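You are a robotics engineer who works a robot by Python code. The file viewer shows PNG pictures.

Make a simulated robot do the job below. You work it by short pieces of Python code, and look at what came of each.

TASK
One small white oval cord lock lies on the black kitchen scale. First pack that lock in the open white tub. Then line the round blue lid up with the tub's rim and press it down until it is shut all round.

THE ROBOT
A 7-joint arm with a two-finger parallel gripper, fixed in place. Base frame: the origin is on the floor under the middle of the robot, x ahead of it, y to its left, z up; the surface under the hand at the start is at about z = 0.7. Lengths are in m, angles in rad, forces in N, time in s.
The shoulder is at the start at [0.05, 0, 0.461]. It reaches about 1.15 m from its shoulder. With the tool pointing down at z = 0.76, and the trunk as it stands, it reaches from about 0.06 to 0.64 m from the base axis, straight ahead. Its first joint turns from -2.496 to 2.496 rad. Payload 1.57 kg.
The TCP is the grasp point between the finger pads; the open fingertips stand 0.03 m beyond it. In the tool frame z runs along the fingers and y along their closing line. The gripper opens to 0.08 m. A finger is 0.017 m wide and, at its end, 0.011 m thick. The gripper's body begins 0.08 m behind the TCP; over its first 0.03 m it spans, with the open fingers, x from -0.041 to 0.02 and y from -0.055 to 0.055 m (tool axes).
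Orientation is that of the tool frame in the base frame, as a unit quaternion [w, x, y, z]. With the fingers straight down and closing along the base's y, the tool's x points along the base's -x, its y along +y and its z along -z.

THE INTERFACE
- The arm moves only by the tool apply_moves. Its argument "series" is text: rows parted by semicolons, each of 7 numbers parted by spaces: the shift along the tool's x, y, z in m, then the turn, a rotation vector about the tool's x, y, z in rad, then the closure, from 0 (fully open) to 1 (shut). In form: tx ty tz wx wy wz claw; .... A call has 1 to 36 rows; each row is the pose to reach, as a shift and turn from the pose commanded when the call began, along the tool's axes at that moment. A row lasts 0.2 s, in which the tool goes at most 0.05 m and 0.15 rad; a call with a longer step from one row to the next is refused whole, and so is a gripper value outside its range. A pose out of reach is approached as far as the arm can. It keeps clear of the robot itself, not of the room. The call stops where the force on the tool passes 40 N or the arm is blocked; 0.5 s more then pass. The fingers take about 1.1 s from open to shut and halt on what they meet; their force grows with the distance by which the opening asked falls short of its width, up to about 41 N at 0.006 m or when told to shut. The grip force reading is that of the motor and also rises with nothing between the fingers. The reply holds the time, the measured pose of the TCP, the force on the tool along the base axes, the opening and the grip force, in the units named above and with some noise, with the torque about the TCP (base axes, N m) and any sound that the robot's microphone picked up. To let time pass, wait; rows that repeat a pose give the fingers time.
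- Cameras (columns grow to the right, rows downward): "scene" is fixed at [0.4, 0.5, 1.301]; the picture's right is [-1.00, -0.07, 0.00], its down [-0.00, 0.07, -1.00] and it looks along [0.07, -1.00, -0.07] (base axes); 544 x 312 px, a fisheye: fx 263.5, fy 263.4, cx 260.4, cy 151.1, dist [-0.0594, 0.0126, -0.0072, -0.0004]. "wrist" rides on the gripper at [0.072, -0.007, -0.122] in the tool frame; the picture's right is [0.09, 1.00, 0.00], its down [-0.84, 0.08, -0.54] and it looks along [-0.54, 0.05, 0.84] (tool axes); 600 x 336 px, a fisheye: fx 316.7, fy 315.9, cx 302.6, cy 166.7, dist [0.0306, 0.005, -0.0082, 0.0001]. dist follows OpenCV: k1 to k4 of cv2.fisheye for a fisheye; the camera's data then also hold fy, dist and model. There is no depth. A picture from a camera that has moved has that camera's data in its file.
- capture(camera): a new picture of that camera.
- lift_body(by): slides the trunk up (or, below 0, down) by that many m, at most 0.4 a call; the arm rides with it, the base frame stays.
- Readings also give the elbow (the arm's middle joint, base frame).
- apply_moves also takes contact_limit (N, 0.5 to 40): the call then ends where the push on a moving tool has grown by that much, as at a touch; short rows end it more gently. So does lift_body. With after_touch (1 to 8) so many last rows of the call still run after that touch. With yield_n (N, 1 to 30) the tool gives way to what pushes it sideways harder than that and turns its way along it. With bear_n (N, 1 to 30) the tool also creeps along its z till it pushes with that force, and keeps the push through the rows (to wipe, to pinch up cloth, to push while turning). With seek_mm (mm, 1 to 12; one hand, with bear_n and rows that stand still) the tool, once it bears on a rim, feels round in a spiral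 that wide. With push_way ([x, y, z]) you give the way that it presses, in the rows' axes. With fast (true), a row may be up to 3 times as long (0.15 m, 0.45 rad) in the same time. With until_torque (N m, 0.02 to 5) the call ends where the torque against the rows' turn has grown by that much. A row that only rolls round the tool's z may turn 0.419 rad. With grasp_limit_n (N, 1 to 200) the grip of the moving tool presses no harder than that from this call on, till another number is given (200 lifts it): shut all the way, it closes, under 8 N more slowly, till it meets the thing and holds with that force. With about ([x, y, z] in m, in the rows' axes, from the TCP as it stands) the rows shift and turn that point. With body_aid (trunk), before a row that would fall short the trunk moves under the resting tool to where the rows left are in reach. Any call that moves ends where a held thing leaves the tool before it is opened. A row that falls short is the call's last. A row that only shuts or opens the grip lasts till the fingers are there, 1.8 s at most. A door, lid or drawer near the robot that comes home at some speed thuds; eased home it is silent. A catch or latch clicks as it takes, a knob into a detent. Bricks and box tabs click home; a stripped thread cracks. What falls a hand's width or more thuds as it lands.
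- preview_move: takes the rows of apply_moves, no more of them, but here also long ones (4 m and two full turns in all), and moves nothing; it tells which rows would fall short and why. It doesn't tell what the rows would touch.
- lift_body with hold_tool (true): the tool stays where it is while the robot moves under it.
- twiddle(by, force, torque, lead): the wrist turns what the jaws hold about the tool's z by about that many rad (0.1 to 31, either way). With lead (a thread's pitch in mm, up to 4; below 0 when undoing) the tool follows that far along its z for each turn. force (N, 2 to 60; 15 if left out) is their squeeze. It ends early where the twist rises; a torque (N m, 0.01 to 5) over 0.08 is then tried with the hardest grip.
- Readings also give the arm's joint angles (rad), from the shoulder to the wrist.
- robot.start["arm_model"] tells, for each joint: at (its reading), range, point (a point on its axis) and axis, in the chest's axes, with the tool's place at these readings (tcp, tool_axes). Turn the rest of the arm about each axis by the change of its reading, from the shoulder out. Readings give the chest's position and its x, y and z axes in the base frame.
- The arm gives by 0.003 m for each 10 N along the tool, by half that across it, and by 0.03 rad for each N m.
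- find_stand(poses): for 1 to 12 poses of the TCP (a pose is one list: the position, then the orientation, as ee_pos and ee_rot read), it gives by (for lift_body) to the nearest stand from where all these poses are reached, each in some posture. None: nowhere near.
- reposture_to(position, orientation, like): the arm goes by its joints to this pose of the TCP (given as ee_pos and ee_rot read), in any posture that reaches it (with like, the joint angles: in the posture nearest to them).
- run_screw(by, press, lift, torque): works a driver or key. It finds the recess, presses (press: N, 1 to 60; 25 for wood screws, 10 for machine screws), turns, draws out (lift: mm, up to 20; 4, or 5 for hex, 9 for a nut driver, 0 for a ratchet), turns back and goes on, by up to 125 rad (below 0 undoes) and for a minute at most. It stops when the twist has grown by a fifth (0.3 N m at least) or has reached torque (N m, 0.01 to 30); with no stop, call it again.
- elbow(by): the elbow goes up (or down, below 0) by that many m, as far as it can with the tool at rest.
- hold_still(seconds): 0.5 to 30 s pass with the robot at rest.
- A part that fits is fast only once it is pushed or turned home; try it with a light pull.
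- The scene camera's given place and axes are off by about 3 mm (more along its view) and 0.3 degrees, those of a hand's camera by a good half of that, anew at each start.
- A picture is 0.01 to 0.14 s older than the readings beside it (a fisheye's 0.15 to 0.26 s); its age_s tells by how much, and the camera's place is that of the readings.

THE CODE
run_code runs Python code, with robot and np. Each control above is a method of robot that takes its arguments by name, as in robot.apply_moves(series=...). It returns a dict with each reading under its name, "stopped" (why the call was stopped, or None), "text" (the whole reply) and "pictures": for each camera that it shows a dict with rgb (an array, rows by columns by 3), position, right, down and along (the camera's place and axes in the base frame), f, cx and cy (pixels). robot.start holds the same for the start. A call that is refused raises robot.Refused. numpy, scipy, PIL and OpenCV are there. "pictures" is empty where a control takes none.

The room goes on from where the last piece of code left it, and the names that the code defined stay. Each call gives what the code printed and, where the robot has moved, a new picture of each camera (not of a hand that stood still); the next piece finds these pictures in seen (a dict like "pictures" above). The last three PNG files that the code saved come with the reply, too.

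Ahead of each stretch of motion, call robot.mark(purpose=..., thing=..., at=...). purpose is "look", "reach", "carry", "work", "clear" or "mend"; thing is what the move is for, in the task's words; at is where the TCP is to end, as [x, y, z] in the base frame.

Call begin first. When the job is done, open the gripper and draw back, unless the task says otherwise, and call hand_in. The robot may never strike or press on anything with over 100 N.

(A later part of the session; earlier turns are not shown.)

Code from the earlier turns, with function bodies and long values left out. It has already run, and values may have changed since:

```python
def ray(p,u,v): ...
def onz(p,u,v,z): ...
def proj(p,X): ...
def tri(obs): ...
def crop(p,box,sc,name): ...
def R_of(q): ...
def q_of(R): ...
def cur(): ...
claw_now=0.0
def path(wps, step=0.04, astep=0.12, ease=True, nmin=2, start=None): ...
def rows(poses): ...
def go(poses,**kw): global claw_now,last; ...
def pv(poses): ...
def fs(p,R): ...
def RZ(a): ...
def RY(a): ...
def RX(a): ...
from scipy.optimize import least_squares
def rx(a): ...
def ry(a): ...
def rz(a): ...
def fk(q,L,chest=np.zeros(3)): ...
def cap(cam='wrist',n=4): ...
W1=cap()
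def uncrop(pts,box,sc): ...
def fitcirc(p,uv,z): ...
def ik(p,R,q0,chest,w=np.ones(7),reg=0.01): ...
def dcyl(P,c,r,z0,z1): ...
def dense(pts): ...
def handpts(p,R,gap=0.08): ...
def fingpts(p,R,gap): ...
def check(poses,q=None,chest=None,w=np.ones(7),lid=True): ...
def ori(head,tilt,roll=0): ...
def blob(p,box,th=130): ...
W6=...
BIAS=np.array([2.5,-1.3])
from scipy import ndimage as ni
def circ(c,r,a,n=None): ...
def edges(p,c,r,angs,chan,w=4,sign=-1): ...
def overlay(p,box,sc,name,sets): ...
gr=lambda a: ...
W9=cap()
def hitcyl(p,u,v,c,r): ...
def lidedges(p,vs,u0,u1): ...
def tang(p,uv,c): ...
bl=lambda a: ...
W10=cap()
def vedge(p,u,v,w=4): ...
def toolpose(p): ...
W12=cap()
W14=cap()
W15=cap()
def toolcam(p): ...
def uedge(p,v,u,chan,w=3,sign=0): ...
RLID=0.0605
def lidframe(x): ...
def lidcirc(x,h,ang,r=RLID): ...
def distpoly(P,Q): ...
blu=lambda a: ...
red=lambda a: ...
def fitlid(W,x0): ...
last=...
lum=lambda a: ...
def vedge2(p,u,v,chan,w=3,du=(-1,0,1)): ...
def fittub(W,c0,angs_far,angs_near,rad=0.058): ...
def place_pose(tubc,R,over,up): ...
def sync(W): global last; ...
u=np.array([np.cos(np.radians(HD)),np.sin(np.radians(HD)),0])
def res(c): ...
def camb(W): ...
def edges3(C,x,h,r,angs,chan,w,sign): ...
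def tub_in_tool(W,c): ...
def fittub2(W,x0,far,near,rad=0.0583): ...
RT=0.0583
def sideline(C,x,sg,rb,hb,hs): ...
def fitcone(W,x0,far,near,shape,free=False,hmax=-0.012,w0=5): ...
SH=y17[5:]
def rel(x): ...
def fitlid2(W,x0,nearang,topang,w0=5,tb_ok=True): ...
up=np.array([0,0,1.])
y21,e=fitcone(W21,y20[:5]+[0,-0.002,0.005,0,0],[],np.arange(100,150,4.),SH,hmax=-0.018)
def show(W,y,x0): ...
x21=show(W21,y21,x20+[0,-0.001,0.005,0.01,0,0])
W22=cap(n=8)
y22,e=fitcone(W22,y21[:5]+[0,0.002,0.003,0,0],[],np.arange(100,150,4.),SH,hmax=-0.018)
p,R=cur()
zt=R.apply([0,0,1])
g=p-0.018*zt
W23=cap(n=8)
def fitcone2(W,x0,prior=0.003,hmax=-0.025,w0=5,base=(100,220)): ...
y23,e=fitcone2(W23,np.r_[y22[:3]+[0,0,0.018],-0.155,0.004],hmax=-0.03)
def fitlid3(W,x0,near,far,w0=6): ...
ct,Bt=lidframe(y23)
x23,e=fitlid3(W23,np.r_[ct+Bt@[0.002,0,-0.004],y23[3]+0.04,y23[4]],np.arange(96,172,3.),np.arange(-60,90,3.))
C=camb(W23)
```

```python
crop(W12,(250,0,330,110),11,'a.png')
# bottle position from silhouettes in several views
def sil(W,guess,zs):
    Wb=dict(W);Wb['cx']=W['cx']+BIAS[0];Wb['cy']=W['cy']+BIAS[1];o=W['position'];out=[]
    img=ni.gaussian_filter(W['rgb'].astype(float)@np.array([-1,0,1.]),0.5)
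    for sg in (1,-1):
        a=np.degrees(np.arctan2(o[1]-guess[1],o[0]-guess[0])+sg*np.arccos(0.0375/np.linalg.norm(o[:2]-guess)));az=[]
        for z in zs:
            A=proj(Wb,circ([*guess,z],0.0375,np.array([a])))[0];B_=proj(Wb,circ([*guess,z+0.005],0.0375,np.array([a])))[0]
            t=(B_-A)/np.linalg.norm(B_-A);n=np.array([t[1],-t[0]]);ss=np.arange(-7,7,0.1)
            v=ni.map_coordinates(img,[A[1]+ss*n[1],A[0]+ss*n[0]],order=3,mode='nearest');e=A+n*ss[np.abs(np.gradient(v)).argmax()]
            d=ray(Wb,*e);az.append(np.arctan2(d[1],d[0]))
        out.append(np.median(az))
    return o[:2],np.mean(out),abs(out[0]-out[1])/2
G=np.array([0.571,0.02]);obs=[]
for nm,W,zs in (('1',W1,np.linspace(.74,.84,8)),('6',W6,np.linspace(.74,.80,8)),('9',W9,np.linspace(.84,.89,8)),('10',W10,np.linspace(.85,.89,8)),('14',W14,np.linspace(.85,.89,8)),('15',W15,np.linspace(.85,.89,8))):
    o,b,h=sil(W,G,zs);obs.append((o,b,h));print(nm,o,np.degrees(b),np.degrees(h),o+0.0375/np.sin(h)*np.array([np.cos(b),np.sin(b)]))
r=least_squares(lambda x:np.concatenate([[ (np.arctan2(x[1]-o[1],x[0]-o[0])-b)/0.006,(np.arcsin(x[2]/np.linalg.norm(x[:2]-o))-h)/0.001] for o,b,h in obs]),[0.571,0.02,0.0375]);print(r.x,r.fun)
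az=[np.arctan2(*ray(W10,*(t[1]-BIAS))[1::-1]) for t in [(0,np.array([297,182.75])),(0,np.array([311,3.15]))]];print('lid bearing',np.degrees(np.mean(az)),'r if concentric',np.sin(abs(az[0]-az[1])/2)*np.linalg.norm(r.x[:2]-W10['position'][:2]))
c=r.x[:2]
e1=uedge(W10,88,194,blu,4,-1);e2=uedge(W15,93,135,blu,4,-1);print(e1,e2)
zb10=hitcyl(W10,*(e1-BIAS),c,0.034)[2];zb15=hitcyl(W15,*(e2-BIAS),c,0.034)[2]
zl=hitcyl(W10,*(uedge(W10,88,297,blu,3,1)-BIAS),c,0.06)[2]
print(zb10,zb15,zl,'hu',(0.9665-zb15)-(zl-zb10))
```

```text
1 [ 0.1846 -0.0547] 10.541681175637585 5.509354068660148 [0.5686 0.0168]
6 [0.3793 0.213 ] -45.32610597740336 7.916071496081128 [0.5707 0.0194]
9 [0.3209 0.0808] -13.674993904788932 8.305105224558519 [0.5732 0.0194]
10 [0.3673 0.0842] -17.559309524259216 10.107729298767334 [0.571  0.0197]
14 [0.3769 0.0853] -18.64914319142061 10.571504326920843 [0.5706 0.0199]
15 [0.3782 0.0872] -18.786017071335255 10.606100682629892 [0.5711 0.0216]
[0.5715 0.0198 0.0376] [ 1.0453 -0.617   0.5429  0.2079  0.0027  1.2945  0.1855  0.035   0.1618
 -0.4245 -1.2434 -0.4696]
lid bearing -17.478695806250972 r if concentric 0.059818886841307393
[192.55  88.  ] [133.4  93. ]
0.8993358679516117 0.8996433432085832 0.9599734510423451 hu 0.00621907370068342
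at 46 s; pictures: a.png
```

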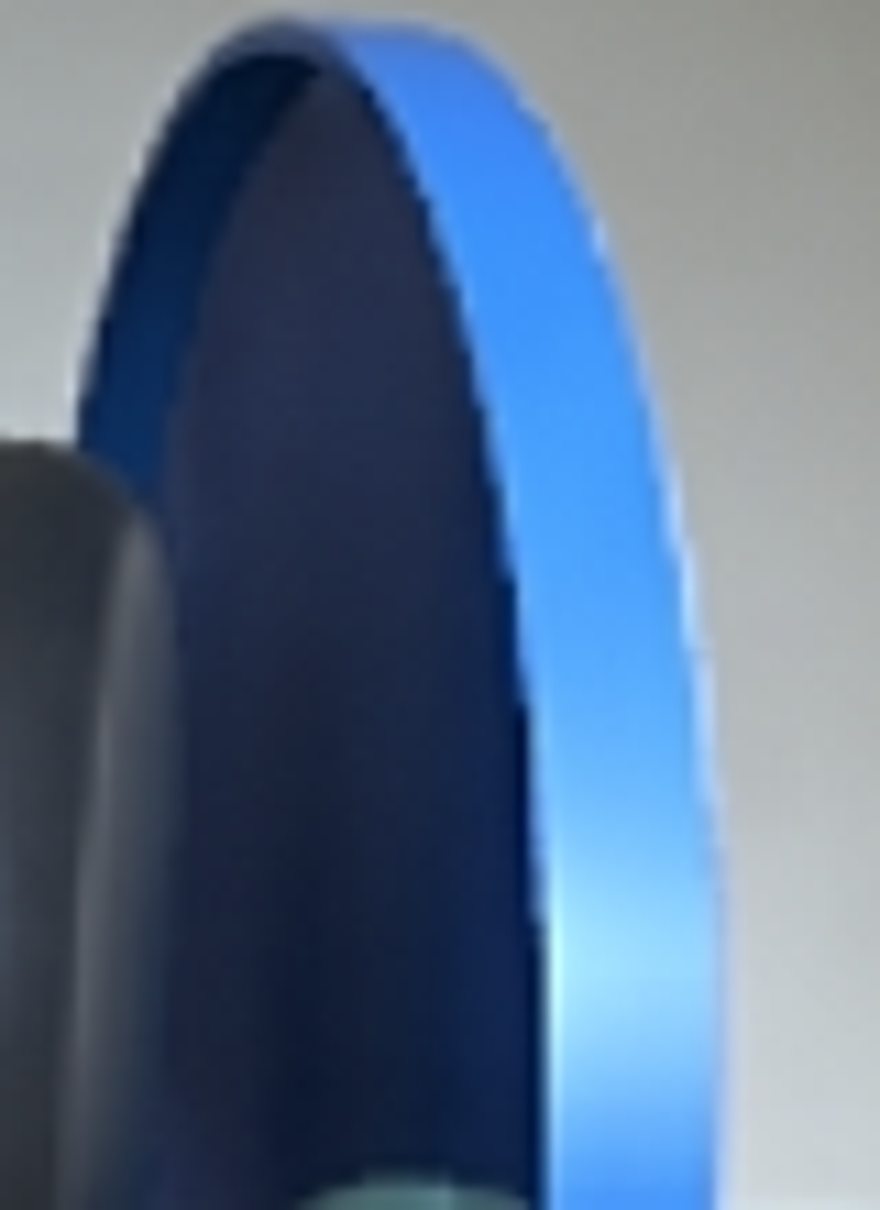

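```python
TUB=np.array([0.4555,0.227,0.7988]);LC=TUB+0.002*u
H2=36.;u2=np.array([np.cos(np.radians(H2)),np.sin(np.radians(H2)),0]);l2=np.array([-u2[1],u2[0],0])
p,R=cur();st=(p+[0,0,0.16],R,claw_now)
g=LC+0.079*u2;g[2]=0.845
wp=[([0.45,0.228,0.935],ori(32,42,90),1),(g,ori(H2,2,90),1)]
ps=path(wp,astep=0.135,start=st);g2=g.copy();g2[2]=0.824
q=check(ps+[(g2,ori(H2,2,90),1),(np.r_[TUB[:2],0.848],ori(H2,0,90),1)],chest=np.array(last['chest position'])+[0,0,0.16],lid=False)
```

```text
[0.373 0.182 0.984] [-0.48 -0.24 -0.02  0.57  0.27  0.08  1.33] e0.000 | lid arm 0.257 hand 0.225 fing 0.199 | tub arm 0.237 hand 0.194 fing 0.162 | table arm 0.167 hand 0.247
[0.385 0.189 0.979] [-0.46 -0.22 -0.02  0.54  0.26  0.13  1.34] e0.000 | lid arm 0.246 hand 0.215 fing 0.196 | tub arm 0.232 hand 0.189 fing 0.155 | table arm 0.167 hand 0.250
[0.401 0.198 0.97 ] [-0.43 -0.19 -0.03  0.5   0.26  0.18  1.34] e0.000 | lid arm 0.231 hand 0.202 fing 0.193 | tub arm 0.226 hand 0.183 fing 0.145 | table arm 0.167 hand 0.253
[0.416 0.207 0.961] [-0.41 -0.15 -0.04  0.47  0.25  0.24  1.35] e0.000 | lid arm 0.217 hand 0.190 fing 0.192 | tub arm 0.219 hand 0.177 fing 0.135 | table arm 0.167 hand 0.256
[0.431 0.216 0.951] [-0.39 -0.12 -0.04  0.43  0.25  0.3   1.36] e0.000 | lid arm 0.203 hand 0.180 fing 0.192 | tub arm 0.213 hand 0.170 fing 0.123 | table arm 0.167 hand 0.257
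[0.445 0.225 0.939] [-0.38 -0.08 -0.05  0.39  0.24  0.35  1.38] e0.000 | lid arm 0.191 hand 0.171 fing 0.192 | tub arm 0.207 hand 0.165 fing 0.110 | table arm 0.167 hand 0.258
[0.458 0.233 0.927] [-0.36 -0.04 -0.06  0.35  0.24  0.41  1.39] e0.000 | lid arm 0.180 hand 0.164 fing 0.192 | tub arm 0.202 hand 0.160 fing 0.097 | table arm 0.167 hand 0.257
[0.472 0.242 0.914] [-0.35 -0.   -0.07  0.3   0.23  0.47  1.4 ] e0.000 | lid arm 0.171 hand 0.161 fing 0.192 | tub arm 0.197 hand 0.155 fing 0.082 | table arm 0.167 hand 0.255
[0.484 0.25  0.899] [-0.34  0.04 -0.07  0.26  0.22  0.52  1.42] e0.000 | lid arm 0.165 hand 0.159 fing 0.193 | tub arm 0.191 hand 0.150 fing 0.067 | table arm 0.159 hand 0.250
[0.497 0.258 0.883] [-0.33  0.09 -0.08  0.21  0.21  0.58  1.44] e0.000 | lid arm 0.163 hand 0.157 fing 0.196 | tub arm 0.181 hand 0.143 fing 0.051 | table arm 0.147 hand 0.243
[0.509 0.266 0.865] [-0.33  0.13 -0.09  0.16  0.21  0.65  1.46] e0.000 | lid arm 0.164 hand 0.157 fing 0.200 | tub arm 0.168 hand 0.135 fing 0.034 | table arm 0.129 hand 0.235
[0.517 0.272 0.852] [-0.51  0.17 -0.01  0.13  0.02  0.68  1.47] e0.004 | lid arm 0.167 hand 0.159 fing 0.205 | tub arm 0.154 hand 0.127 fing 0.023 | table arm 0.121 hand 0.227
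[0.521 0.274 0.845] [-0.52  0.17 -0.    0.13  0.    0.68  1.47] e0.012 | lid arm 0.168 hand 0.161 fing 0.207 | tub arm 0.143 hand 0.123 fing 0.020 | table arm 0.119 hand 0.223
[0.521 0.274 0.824] [-0.52  0.18 -0.    0.13  0.    0.68  1.47] e0.000 | lid arm 0.168 hand 0.161 fing 0.207 | tub arm 0.130 hand 0.102 fing 0.014 | table arm 0.116 hand 0.202
[0.456 0.227 0.848] [-0.52  0.11  0.    0.2  -0.01  0.68  1.45] e0.000 | lid arm 0.152 hand 0.154 fing 0.188 | tub arm 0.153 hand 0.128 fing 0.018 | table arm 0.142 hand 0.228
at 46 s; pictures: none, as the robot has not moved
```

```python
g=LC+0.077*u2;g[2]=0.845
robot.mark(purpose="reach",thing="round blue lid",at=[float(g[0]),float(g[1]),0.825])
r=robot.lift_body(by=0.162);last=r;print(r['text']);W24=cap()
ps=path([([0.45,0.228,0.935],ori(32,44,90),1),(g,ori(H2,7,90),1)],astep=0.135)
txt=robot.preview_move(series=rows(ps))['text'];print(txt)
if 'every row' in txt:
    r=go(ps);W25=cap(n=8);crop(W25,(60,0,400,260),4,'a.png')
crop(W24,(0,0,300,240),4,'b.png')
```

```text
t: 48.7
ee_pos: [0.3663, 0.1783, 0.987]
ee_rot: [0.327, 0.387, 0.659, 0.556]
force: [0.1, -1.1, -0.1]
torque: [0.0, -0.01, 0.0]
finger_gap: 0.0129
grip_force: 0.3
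joint angles: [-0.489, -0.253, -0.017, 0.579, 0.257, 0.061, 1.337]
elbow: [-0.0665, -0.054, 1.034]
trunk travel left (down, up): [-0.203, 0.007]
chest position: [-0.0011, -0.0004, 0.567]
chest axes: [[1.0, 0.0, 0.001], [0.0, 1.0, -0.0008], [-0.001, 0.0008, 1.0]]
every row is in reach
t: 52.1
ee_pos: [0.5225, 0.2748, 0.8487]
ee_rot: [0.029, 0.453, 0.889, 0.057]
force: [0.0, -0.5, -0.2]
torque: [0.02, 0.03, 0.01]
finger_gap: 0.0
grip_force: 31.8
joint angles: [-0.253, 0.154, -0.122, 0.136, 0.276, 0.661, 1.447]
elbow: [0.2898, 0.1414, 1.054]
joints allow a turn about the tool's z of: [1.396, -4.363]
trunk travel left (down, up): [-0.203, 0.007]
chest position: [-0.0001, 0.0008, 0.5681]
chest axes: [[1.0, 0.0, -0.0014], [0.0, 1.0, -0.0021], [0.0014, 0.0021, 1.0]]
at 52 s; pictures: scene, wrist, a.png, b.png
```

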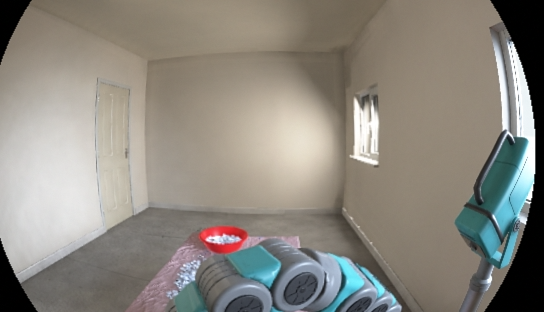

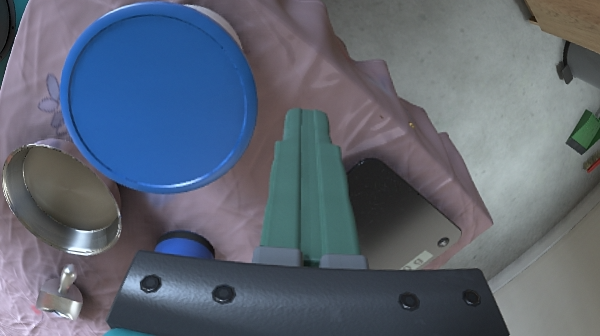

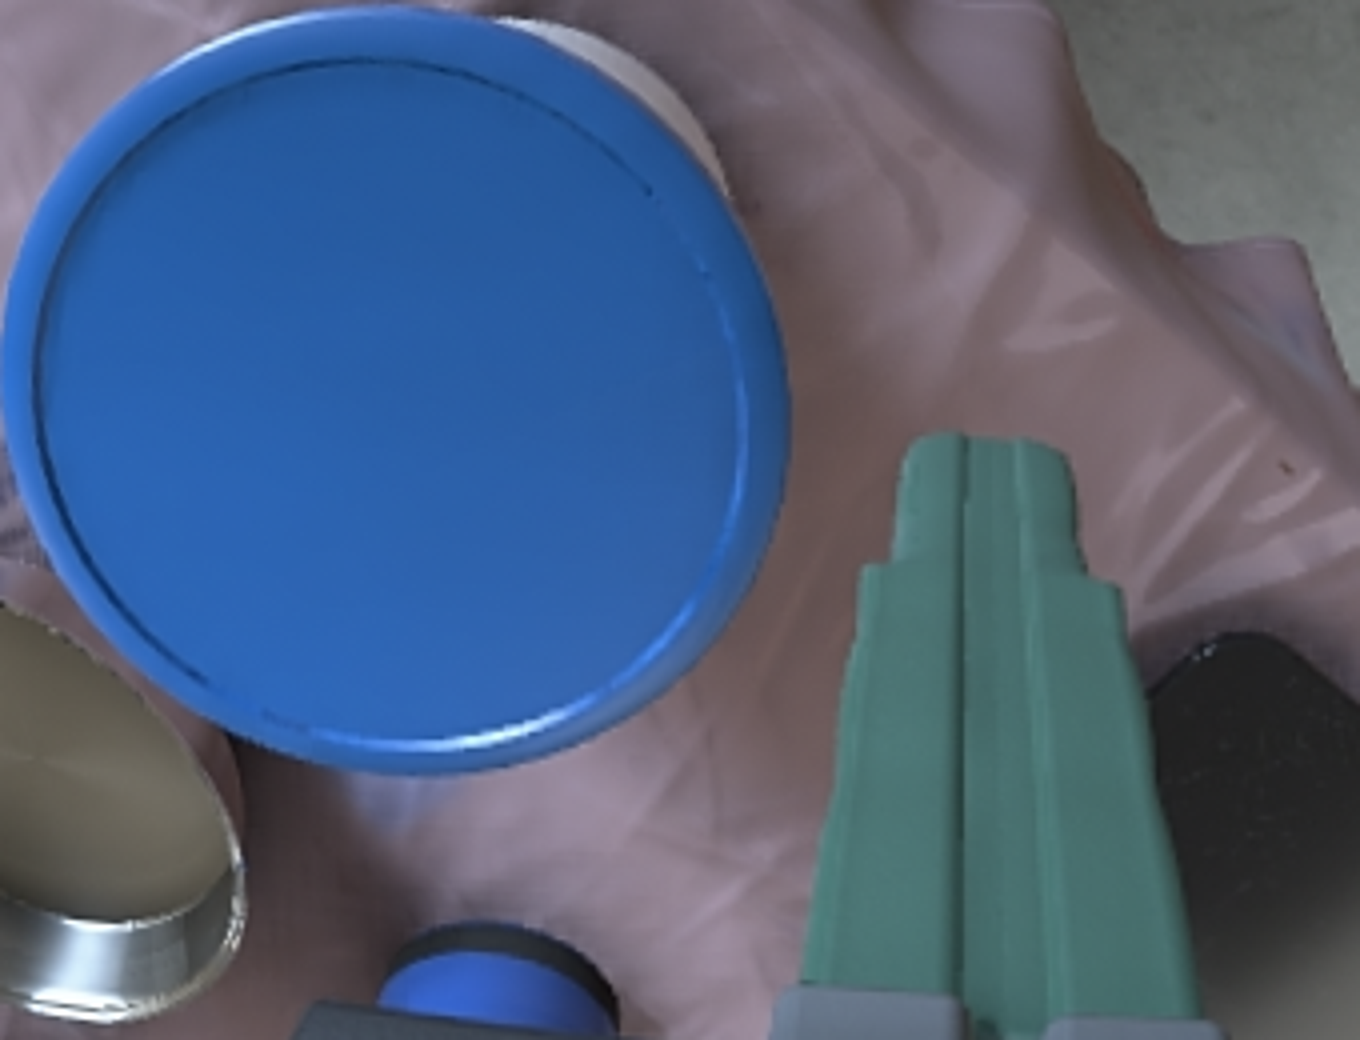

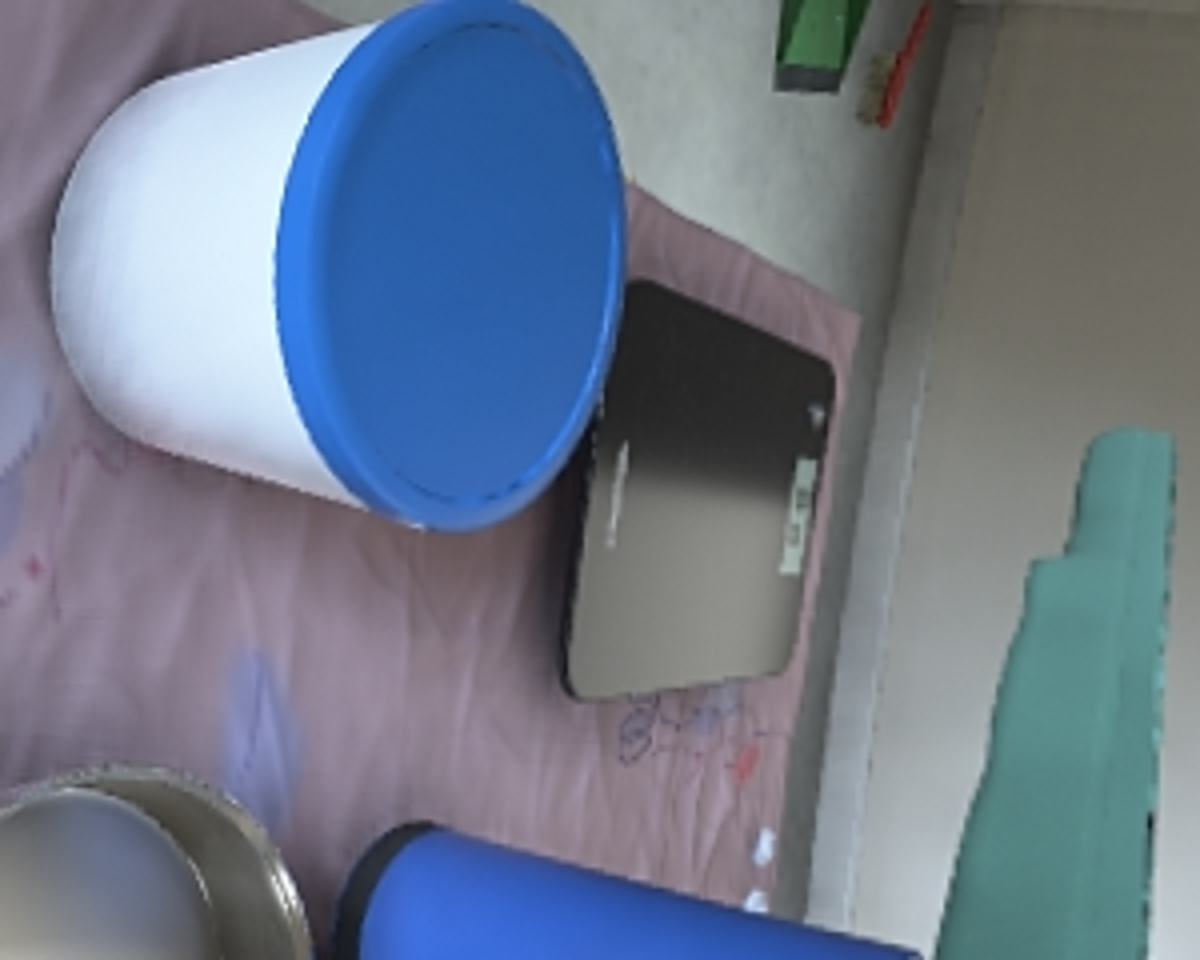

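```python
from scipy.spatial import ConvexHull
PROF=[(0.0600,0),(0.0600,0.007),(0.0595,0.0084),(0.058,0.0093)]
def wb(W):
    C=dict(W);C['cx']=W['cx']+BIAS[0];C['cy']=W['cy']+BIAS[1];return C
def lidw(x): return rz(np.radians(H2))@ry(x[3])@rx(x[4])
def hull(C,x):
    P=np.vstack([circ([0,0,h],r_,np.arange(0,360,3.)) for r_,h in PROF])@lidw(x).T+x[:3]
    # hull in an undistorted view toward the lid
    o=C['position'];a=x[:3]-o;a=a/np.linalg.norm(a);b=np.cross(a,[0.3,0.5,0.1]);b/=np.linalg.norm(b);c_=np.cross(a,b)
    D=P-o;Q=np.stack([D@b,D@c_],1)/(D@a)[:,None];i=ConvexHull(Q).vertices
    return proj(C,P[np.r_[i,i[0]]])
def fitlidw(W,x0,name=None,w0=10,excl=None,box=(20,0,420,270)):
    C=wb(W);x=np.array(x0,float);a=W['rgb'].astype(float);img=ni.gaussian_filter(a[...,2]-a[...,0],0.5)
    green=ni.binary_dilation((a[...,1]>a[...,0]+18)&(a[...,1]>a[...,2]-8),iterations=4)
    for it in range(4):
        w=w0 if it==0 else 3;H=hull(C,x);cen=H.mean(0);E=[]
        for A,B_ in zip(H[:-1],H[1:]):
            m=(A+B_)/2;t=(B_-A)/max(np.linalg.norm(B_-A),1e-9);n=np.array([t[1],-t[0]]);n*=np.sign(n@(m-cen))
            ss=np.arange(-w,w,0.1);v=ni.map_coordinates(img,[m[1]+ss*n[1],m[0]+ss*n[0]],order=3,mode='nearest');g_=-np.gradient(v);e=m+n*ss[g_.argmax()]
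            if 1<e[1]<334 and 1<e[0]<598 and g_.max()>1.2 and not green[int(e[1]),int(e[0])] and not(excl and excl(e)): E.append(e)
        E=np.array(E)
        r=least_squares(lambda y:distpoly(E,hull(C,y)),x,x_scale=[.001,.001,.001,.01,.01],loss='soft_l1',f_scale=0.5,diff_step=None);x=r.x
    if name: overlay(W,box,3.5,name,[(hull(C,x),(255,0,0))])
    return x,r.fun.std(),len(E)
w25=fitlidw(W25,[LC[0],LC[1],0.796,0.04,0],'a.png');print(w25,np.degrees(w25[0][3:]))
w24=fitlidw(W24,[LC[0],LC[1],0.796,0.04,0]);print(w24,np.degrees(w24[0][3:]))
pt,Rt_=toolpose(W25);print(pt,last['ee_pos'])
tip=pt+Rt_.apply([0,-0.011,0.03]);print('near tip corner rel. lid',(tip-w25[0][:3])@u2,(tip-w25[0][:3])@l2,tip[2])
```

```text
(array([0.4545, 0.2261, 0.7987, 0.044 , 0.0171]), np.float64(0.3863509426293071), 121) [2.5229 0.9783]
(array([0.4555, 0.2267, 0.7989, 0.0654, 0.0077]), np.float64(0.49541705294894106), 95) [3.747  0.4425]
[0.5217 0.2735 0.8497] [0.5225, 0.2748, 0.8487]
near tip corner rel. lid 0.07510150692310766 -0.0012735904173061547 0.8185534151625822
at 52 s; pictures: a.png
```

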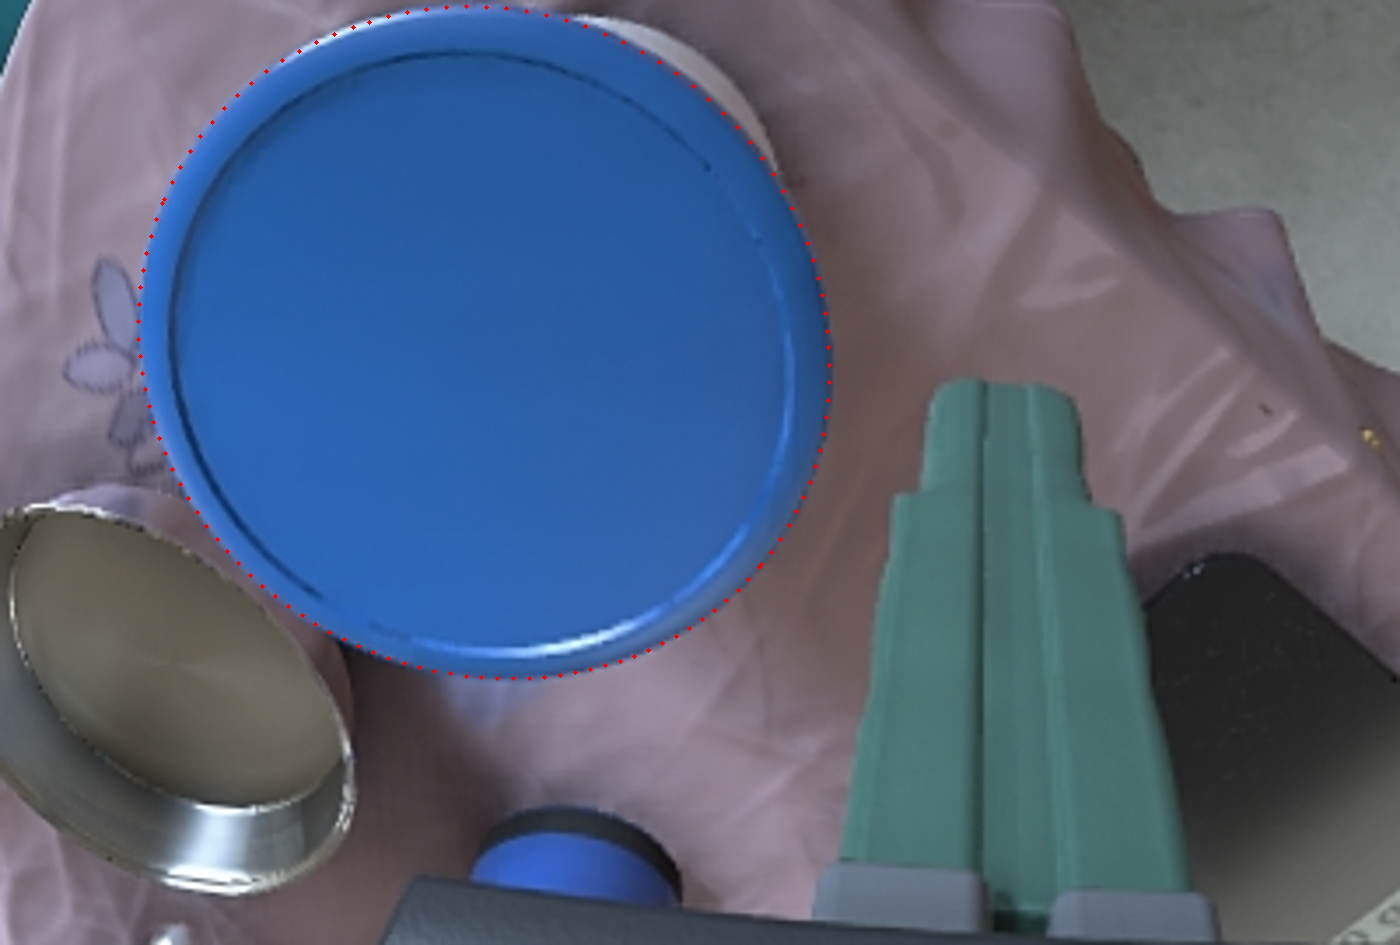

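```python
p,R=cur()
seq=[(0.002,0.006),(0.005,0.016),(0.008,0.024),(0.011,0.026),(0.0135,0.026),(0.0155,0.026),(0.017,0.026),(0.018,0.026)]
ps=[(p-a*u2-b*up+0.001*l2*min(1,a/0.008),R,1) for a,b in seq]
robot.mark(purpose="work",thing="round blue lid",at=ps[-1][0].tolist())
r=go(ps);W26=cap(n=8)
w26=fitlidw(W26,w25[0]-np.r_[0.003*u2,0,0],'a.png');print(w26,np.degrees(w26[0][3:]))
pt,Rt_=toolpose(W26);tip=pt+Rt_.apply([0,-0.011,0.03]);print('near tip corner rel. lid',(tip-w26[0][:3])@u2,(tip-w26[0][:3])@l2,tip[2])
```

```text
t: 53.9
ee_pos: [0.5046, 0.2655, 0.8233]
ee_rot: [0.029, 0.453, 0.889, 0.057]
force: [0.8, 0.3, -0.7]
torque: [0.01, -0.03, 0.01]
finger_gap: 0.0
grip_force: 31.7
joint angles: [-0.265, 0.115, -0.129, 0.206, 0.284, 0.606, 1.4]
elbow: [0.2645, 0.1378, 1.0594]
joints allow a turn about the tool's z of: [1.571, -4.538]
trunk travel left (down, up): [-0.203, 0.007]
chest position: [-0.0002, 0.0008, 0.5681]
chest axes: [[1.0, 0.0, -0.0012], [0.0, 1.0, -0.0021], [0.0012, 0.0021, 1.0]]
(array([ 0.4523,  0.2241,  0.7946, -0.0066,  0.0049]), np.float64(0.5453069330254369), 109) [-0.3807  0.2815]
near tip corner rel. lid 0.060430337922650644 0.0013841313275922563 0.7914275829374441
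at 54 s; pictures: scene, wrist, a.png
```

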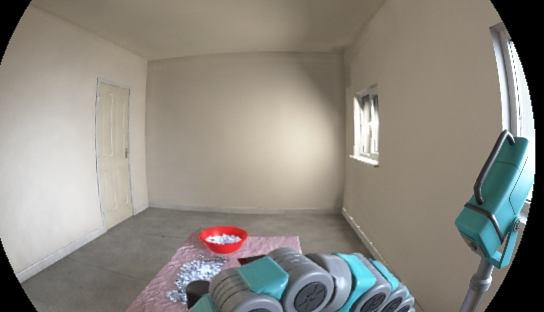

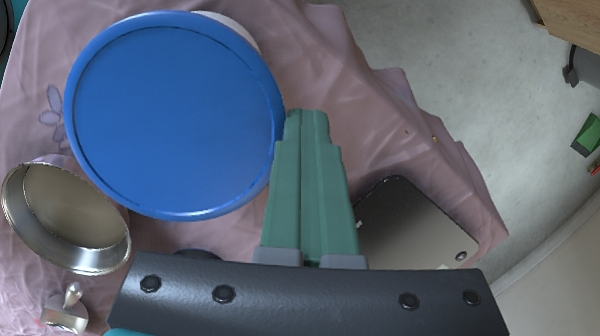

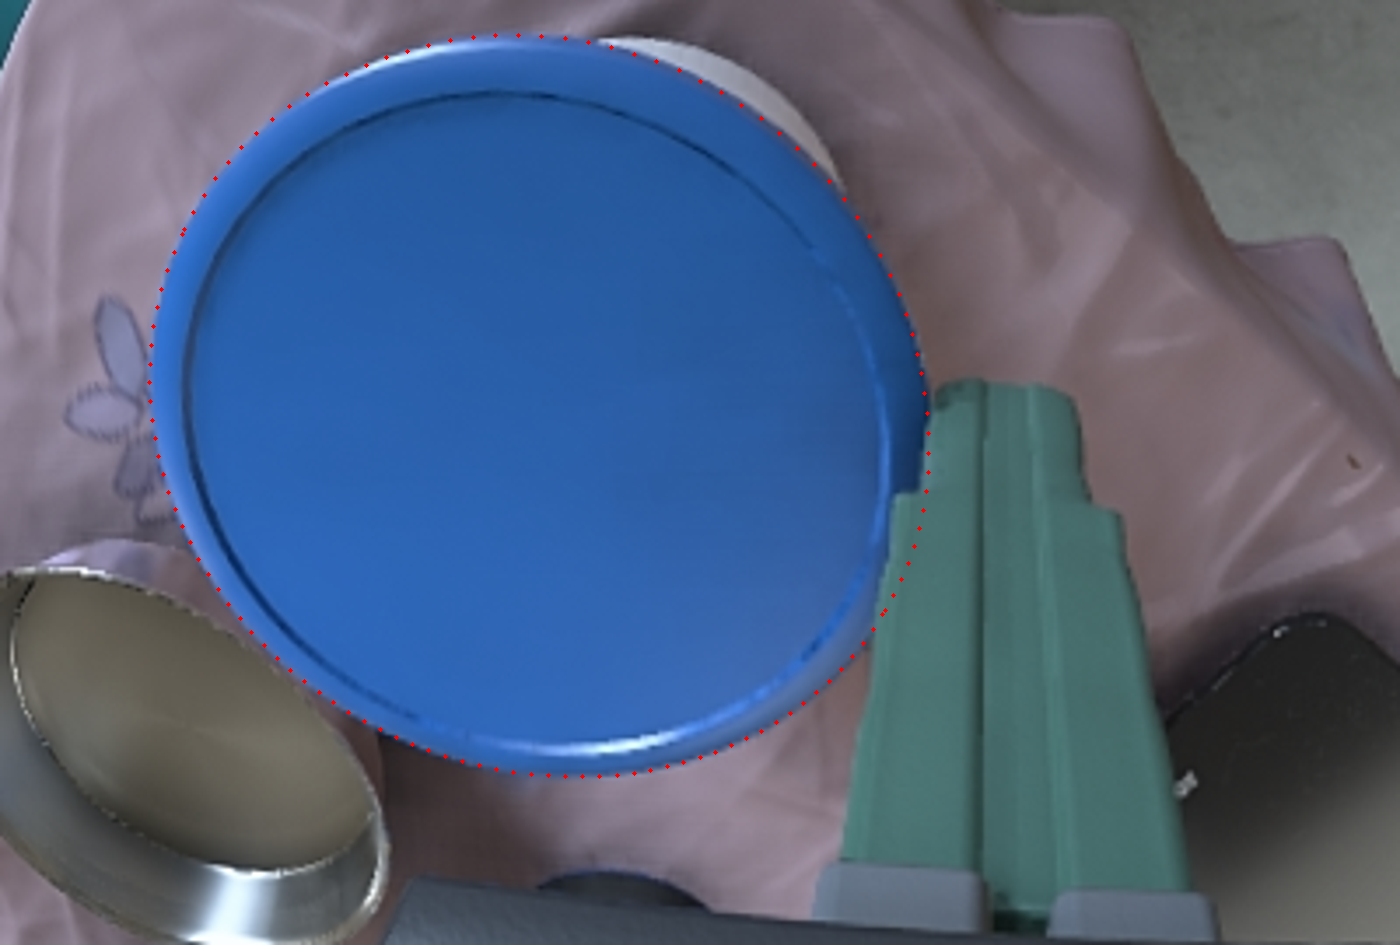

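```python
p,R=cur();LC=w26[0][:3].copy();Rc=ori(H2,0.5,90);g=np.r_[LC[:2],0.840]
ps=[(p+0.003*u2+0.001*up,R,1),(p+0.004*u2+0.013*up,R,1)]+path([(p-0.008*u2+0.026*up,ori(H2,6.5,90),1),(np.r_[LC[:2],0.846]+0.012*u2,ori(H2,2.5,90),1),(g,Rc,1)],step=0.018,ease=False,start=(p+0.004*u2+0.013*up,R,1))
for a in ps: print(a[0],(a[0]-LC)@u2)
txt=robot.preview_move(series=rows(ps))['text'];print(txt)
if 'every row' in txt:
    robot.mark(purpose="reach",thing="round blue lid",at=g.tolist())
    r=go(ps);W27=cap(n=8)
    w27=fitlidw(W27,w26[0],'a.png',box=(110,0,510,270));print(w27,np.degrees(w27[0][3:]));print(toolpose(W27)[0])
```

```text
[0.507  0.2673 0.8243] 0.06968447281737503
[0.5078 0.2679 0.8363] 0.07068447281737504
[0.4994 0.2618 0.849 ] 0.060295711919072174
[0.4886 0.2532 0.849 ] 0.04651190965720919
[0.4761 0.2426 0.848 ] 0.03015718385664217
[0.4636 0.2324 0.8463] 0.014067056518634874
[0.4523 0.2241 0.84  ] 0.0
every row is in reach
t: 55.8
ee_pos: [0.453, 0.2223, 0.8404]
ee_rot: [0.003, 0.453, 0.891, 0.006]
force: [0.1, -0.3, 0.1]
torque: [-0.01, 0.03, -0.02]
finger_gap: 0.0
grip_force: 31.8
joint angles: [-0.248, 0.086, -0.122, 0.218, 0.264, 0.658, 1.361]
elbow: [0.2341, 0.1227, 1.0767]
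joints allow a turn about the tool's z of: [1.745, -4.538]
trunk travel left (down, up): [-0.203, 0.007]
chest position: [-0.0004, 0.0007, 0.5681]
chest axes: [[1.0, 0.0, -0.0009], [0.0, 1.0, -0.0019], [0.0009, 0.0019, 1.0]]
(array([0.451 , 0.2236, 0.7949, 0.0091, 0.0182]), np.float64(0.3672636133396642), 100) [0.5226 1.0408]
[0.4541 0.222  0.8401]
at 56 s; pictures: scene, wrist, a.png
```

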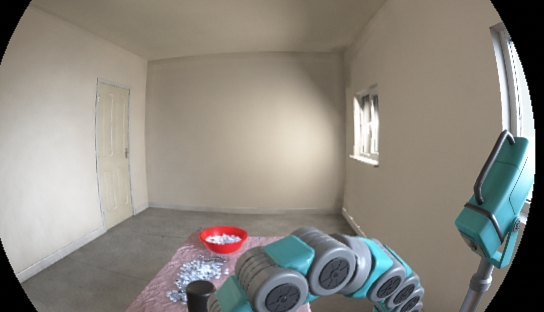

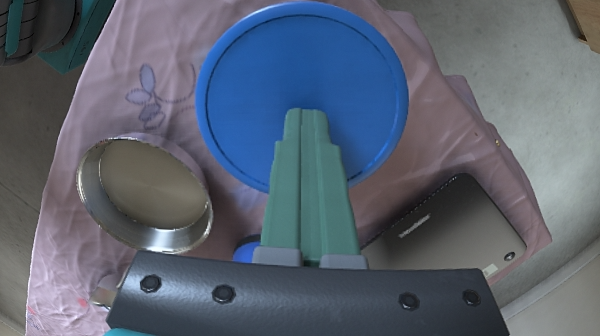

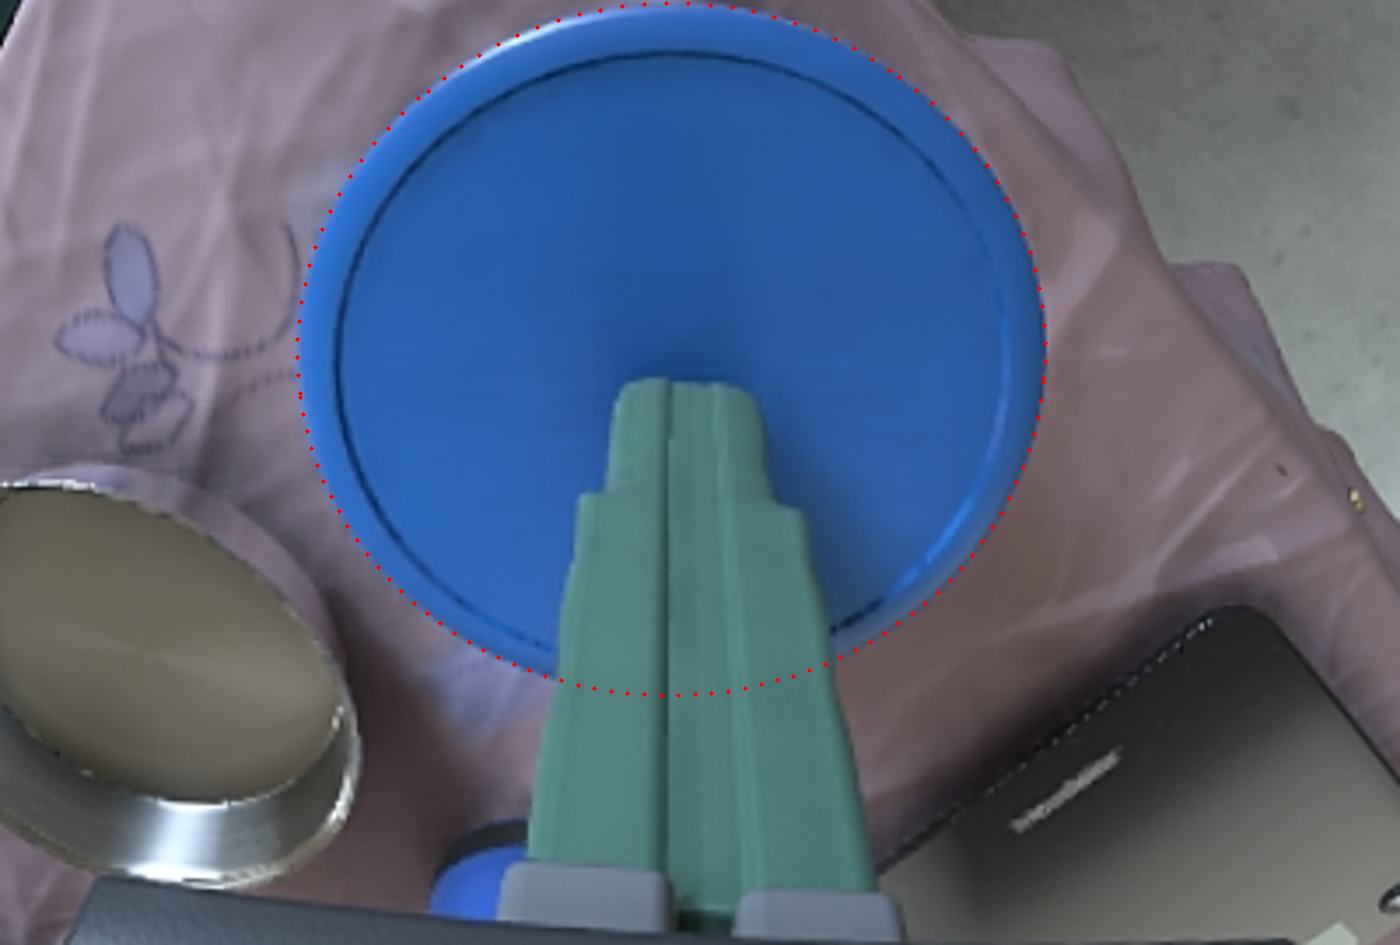

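```python
p,R=cur();sh=np.array([-0.0022,0.0013,0]);p_press=p.copy()
ps=[(p+sh-d_*up,R,1) for d_ in (0.003,0.006,0.008,0.010,0.012,0.0135,0.015,0.016)]
robot.mark(purpose="work",thing="round blue lid",at=[float(p[0]+sh[0]),float(p[1]+sh[1]),0.832])
r=go(ps,contact_limit=30);W28=cap(n=8)
w28=fitlidw(W28,w27[0],'a.png',box=(110,0,510,270));print(w28,np.degrees(w28[0][3:]));print(toolpose(W28)[0])
```

```text
t: 57.6
ee_pos: [0.4506, 0.2244, 0.8328]
ee_rot: [0.004, 0.453, 0.891, 0.007]
force: [3.8, 1.5, 22.5]
torque: [0.05, -0.17, 0.03]
finger_gap: 0.0
grip_force: 31.9
joint angles: [-0.255, 0.08, -0.127, 0.232, 0.269, 0.646, 1.36]
elbow: [0.2331, 0.1228, 1.0727]
joints allow a turn about the tool's z of: [1.745, -4.538]
trunk travel left (down, up): [-0.203, 0.007]
chest position: [0.0002, 0.0011, 0.568]
chest axes: [[1.0, -0.0002, 0.0001], [0.0002, 1.0, -0.0012], [-0.0001, 0.0012, 1.0]]
heard: snap
(array([0.4518, 0.2243, 0.7932, 0.0055, 0.0164]), np.float64(0.42238715128132404), 105) [0.3135 0.9391]
[0.4513 0.2242 0.8323]
at 58 s; pictures: scene, wrist, a.png
```

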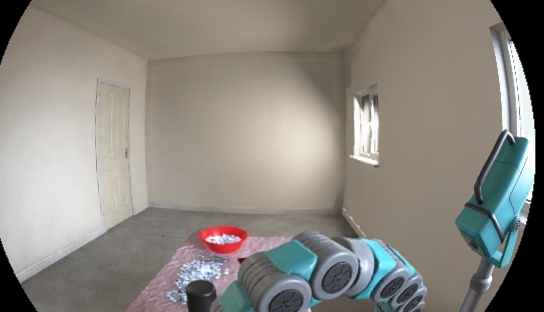

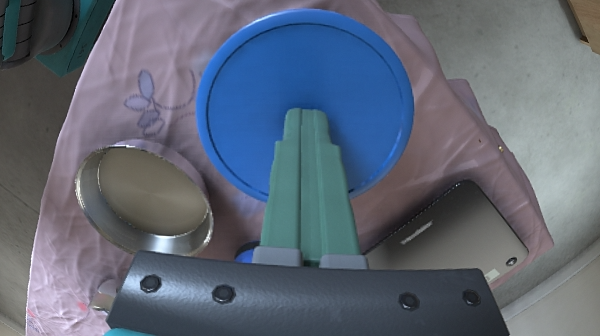

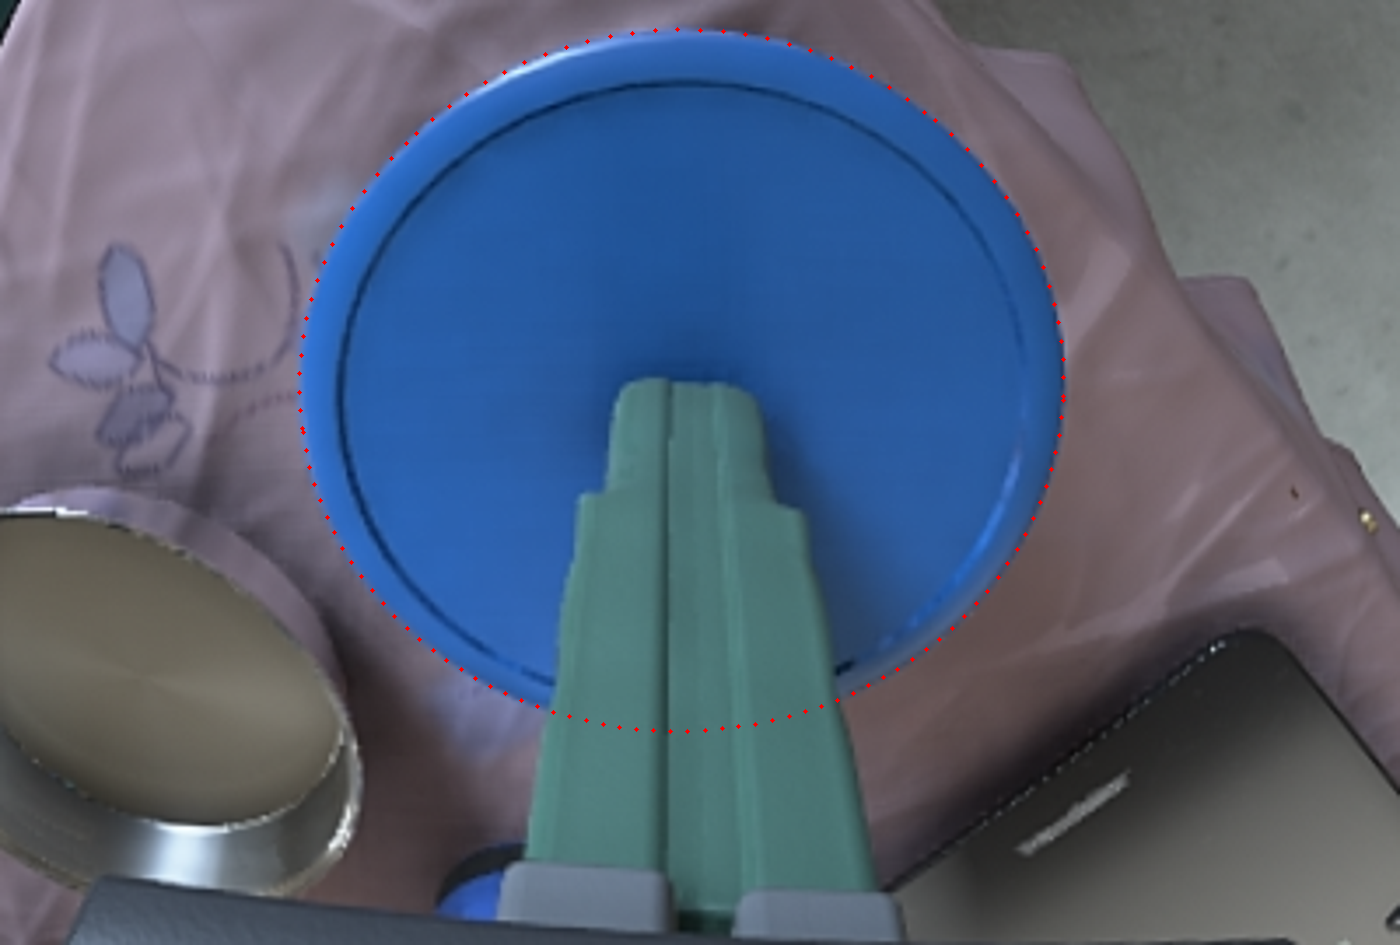

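```python
p,R=cur()
robot.mark(purpose="work",thing="round blue lid",at=p.tolist())
r=go([(p-d_*up,R,1) for d_ in (0.002,0.0038)]);W29=cap(n=8)
w29=fitlidw(W29,w28[0],'a.png',box=(110,0,510,270));print(w29,np.degrees(w29[0][3:]));print(toolpose(W29)[0])
```

```text
t: 58.1
ee_pos: [0.4505, 0.2246, 0.8326]
ee_rot: [0.005, 0.453, 0.891, 0.007]
force: [3.6, -1.4, 31.1]
torque: [-0.03, -0.09, -0.01]
finger_gap: 0.0
grip_force: 31.9
joint angles: [-0.255, 0.082, -0.127, 0.232, 0.271, 0.644, 1.36]
elbow: [0.2331, 0.1228, 1.0727]
joints allow a turn about the tool's z of: [1.745, -4.538]
trunk travel left (down, up): [-0.203, 0.007]
chest position: [-0.0002, 0.0008, 0.5681]
chest axes: [[1.0, -0.0001, 0.0007], [0.0001, 1.0, -0.0007], [-0.0007, 0.0007, 1.0]]
(array([0.4519, 0.2245, 0.7932, 0.0041, 0.0146]), np.float64(0.41567047179543254), 104) [0.2327 0.8337]
[0.4513 0.2244 0.8322]
at 58 s; pictures: scene, wrist, a.png
```

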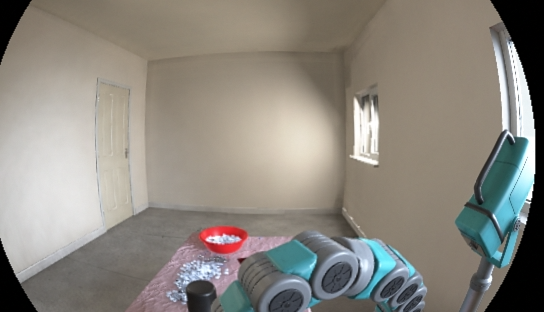

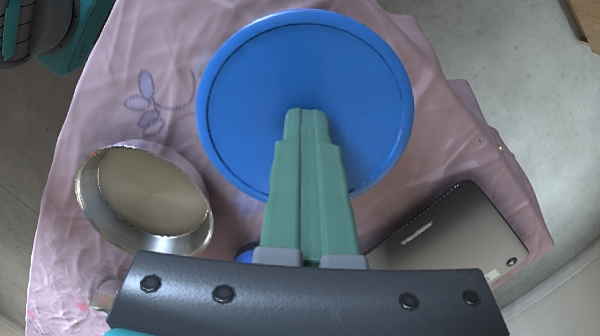

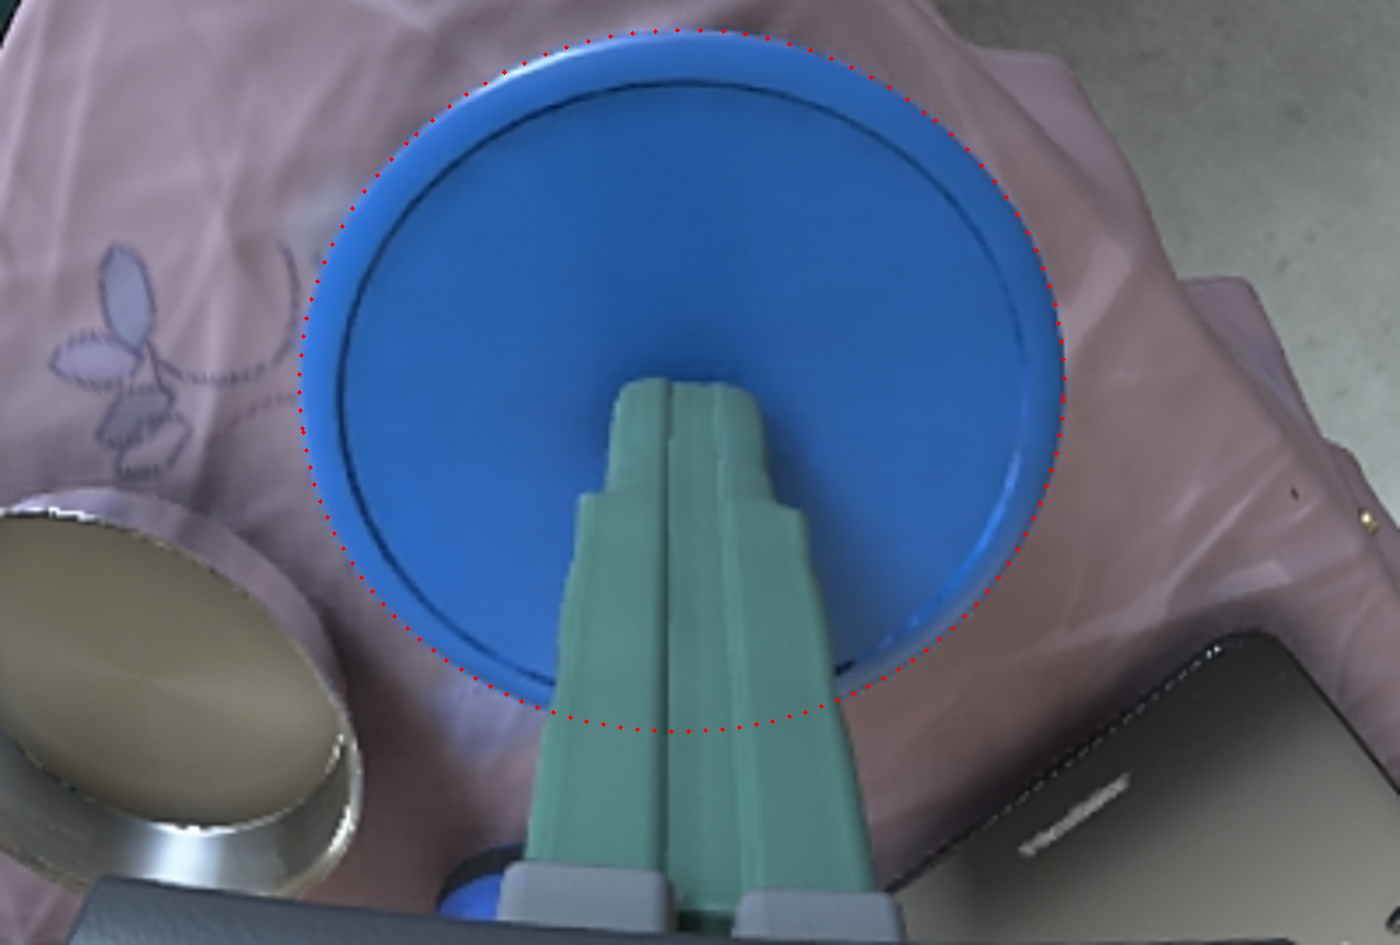

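```python
p,R=cur();off=0.012*up;g=np.array([0.345,0.185,0.90])
ps=path([(p+0.014*up+off,ori(H2,2,90),1),(np.array([0.41,0.21,0.88])+off,ori(34,17,90),0.5),(g+off,ori(32,38,90),0)],step=0.028)
txt=robot.preview_move(series=rows(ps))['text'];print(txt)
for a in ps[:4]: print(a[0]-off,a[2])
if 'every row' in txt:
    robot.mark(purpose="clear",thing="round blue lid",at=g.tolist())
    r=go(ps);W30=cap(n=8);S30=cap('scene')
    w30=fitlidw(W30,w29[0]);print(w30,np.degrees(w30[0][3:]));crop(W30,(160,0,440,210),5,'a.png')
```

```text
every row is in reach
[0.4505 0.2246 0.8301] 1.0
[0.4505 0.2246 0.847 ] 0.9999260745844303
[0.4404 0.221  0.8629] 0.8648172639546055
[0.4202 0.2137 0.8751] 0.6118232922254226
t: 61.0
ee_pos: [0.3457, 0.1842, 0.8988]
ee_rot: [0.154, 0.459, 0.828, 0.283]
force: [-0.1, 0.2, 0.6]
torque: [0.01, 0.01, 0.0]
finger_gap: 0.08
grip_force: 0.1
joint angles: [-0.351, -0.159, -0.084, 0.449, 0.319, 0.398, 1.316]
elbow: [-0.0095, 0.0185, 1.083]
joints allow a turn about the tool's z of: [0.175, -5.585]
trunk travel left (down, up): [-0.203, 0.007]
chest position: [-0.0001, 0.0011, 0.5681]
chest axes: [[1.0, 0.0, 0.0006], [0.0, 1.0, -0.0012], [-0.0006, 0.0012, 1.0]]
(array([0.4523, 0.2256, 0.7945, 0.0148, 0.0069]), np.float64(0.2879023439964949), 105) [0.8471 0.3936]
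at 61 s; pictures: scene, wrist, a.png
```

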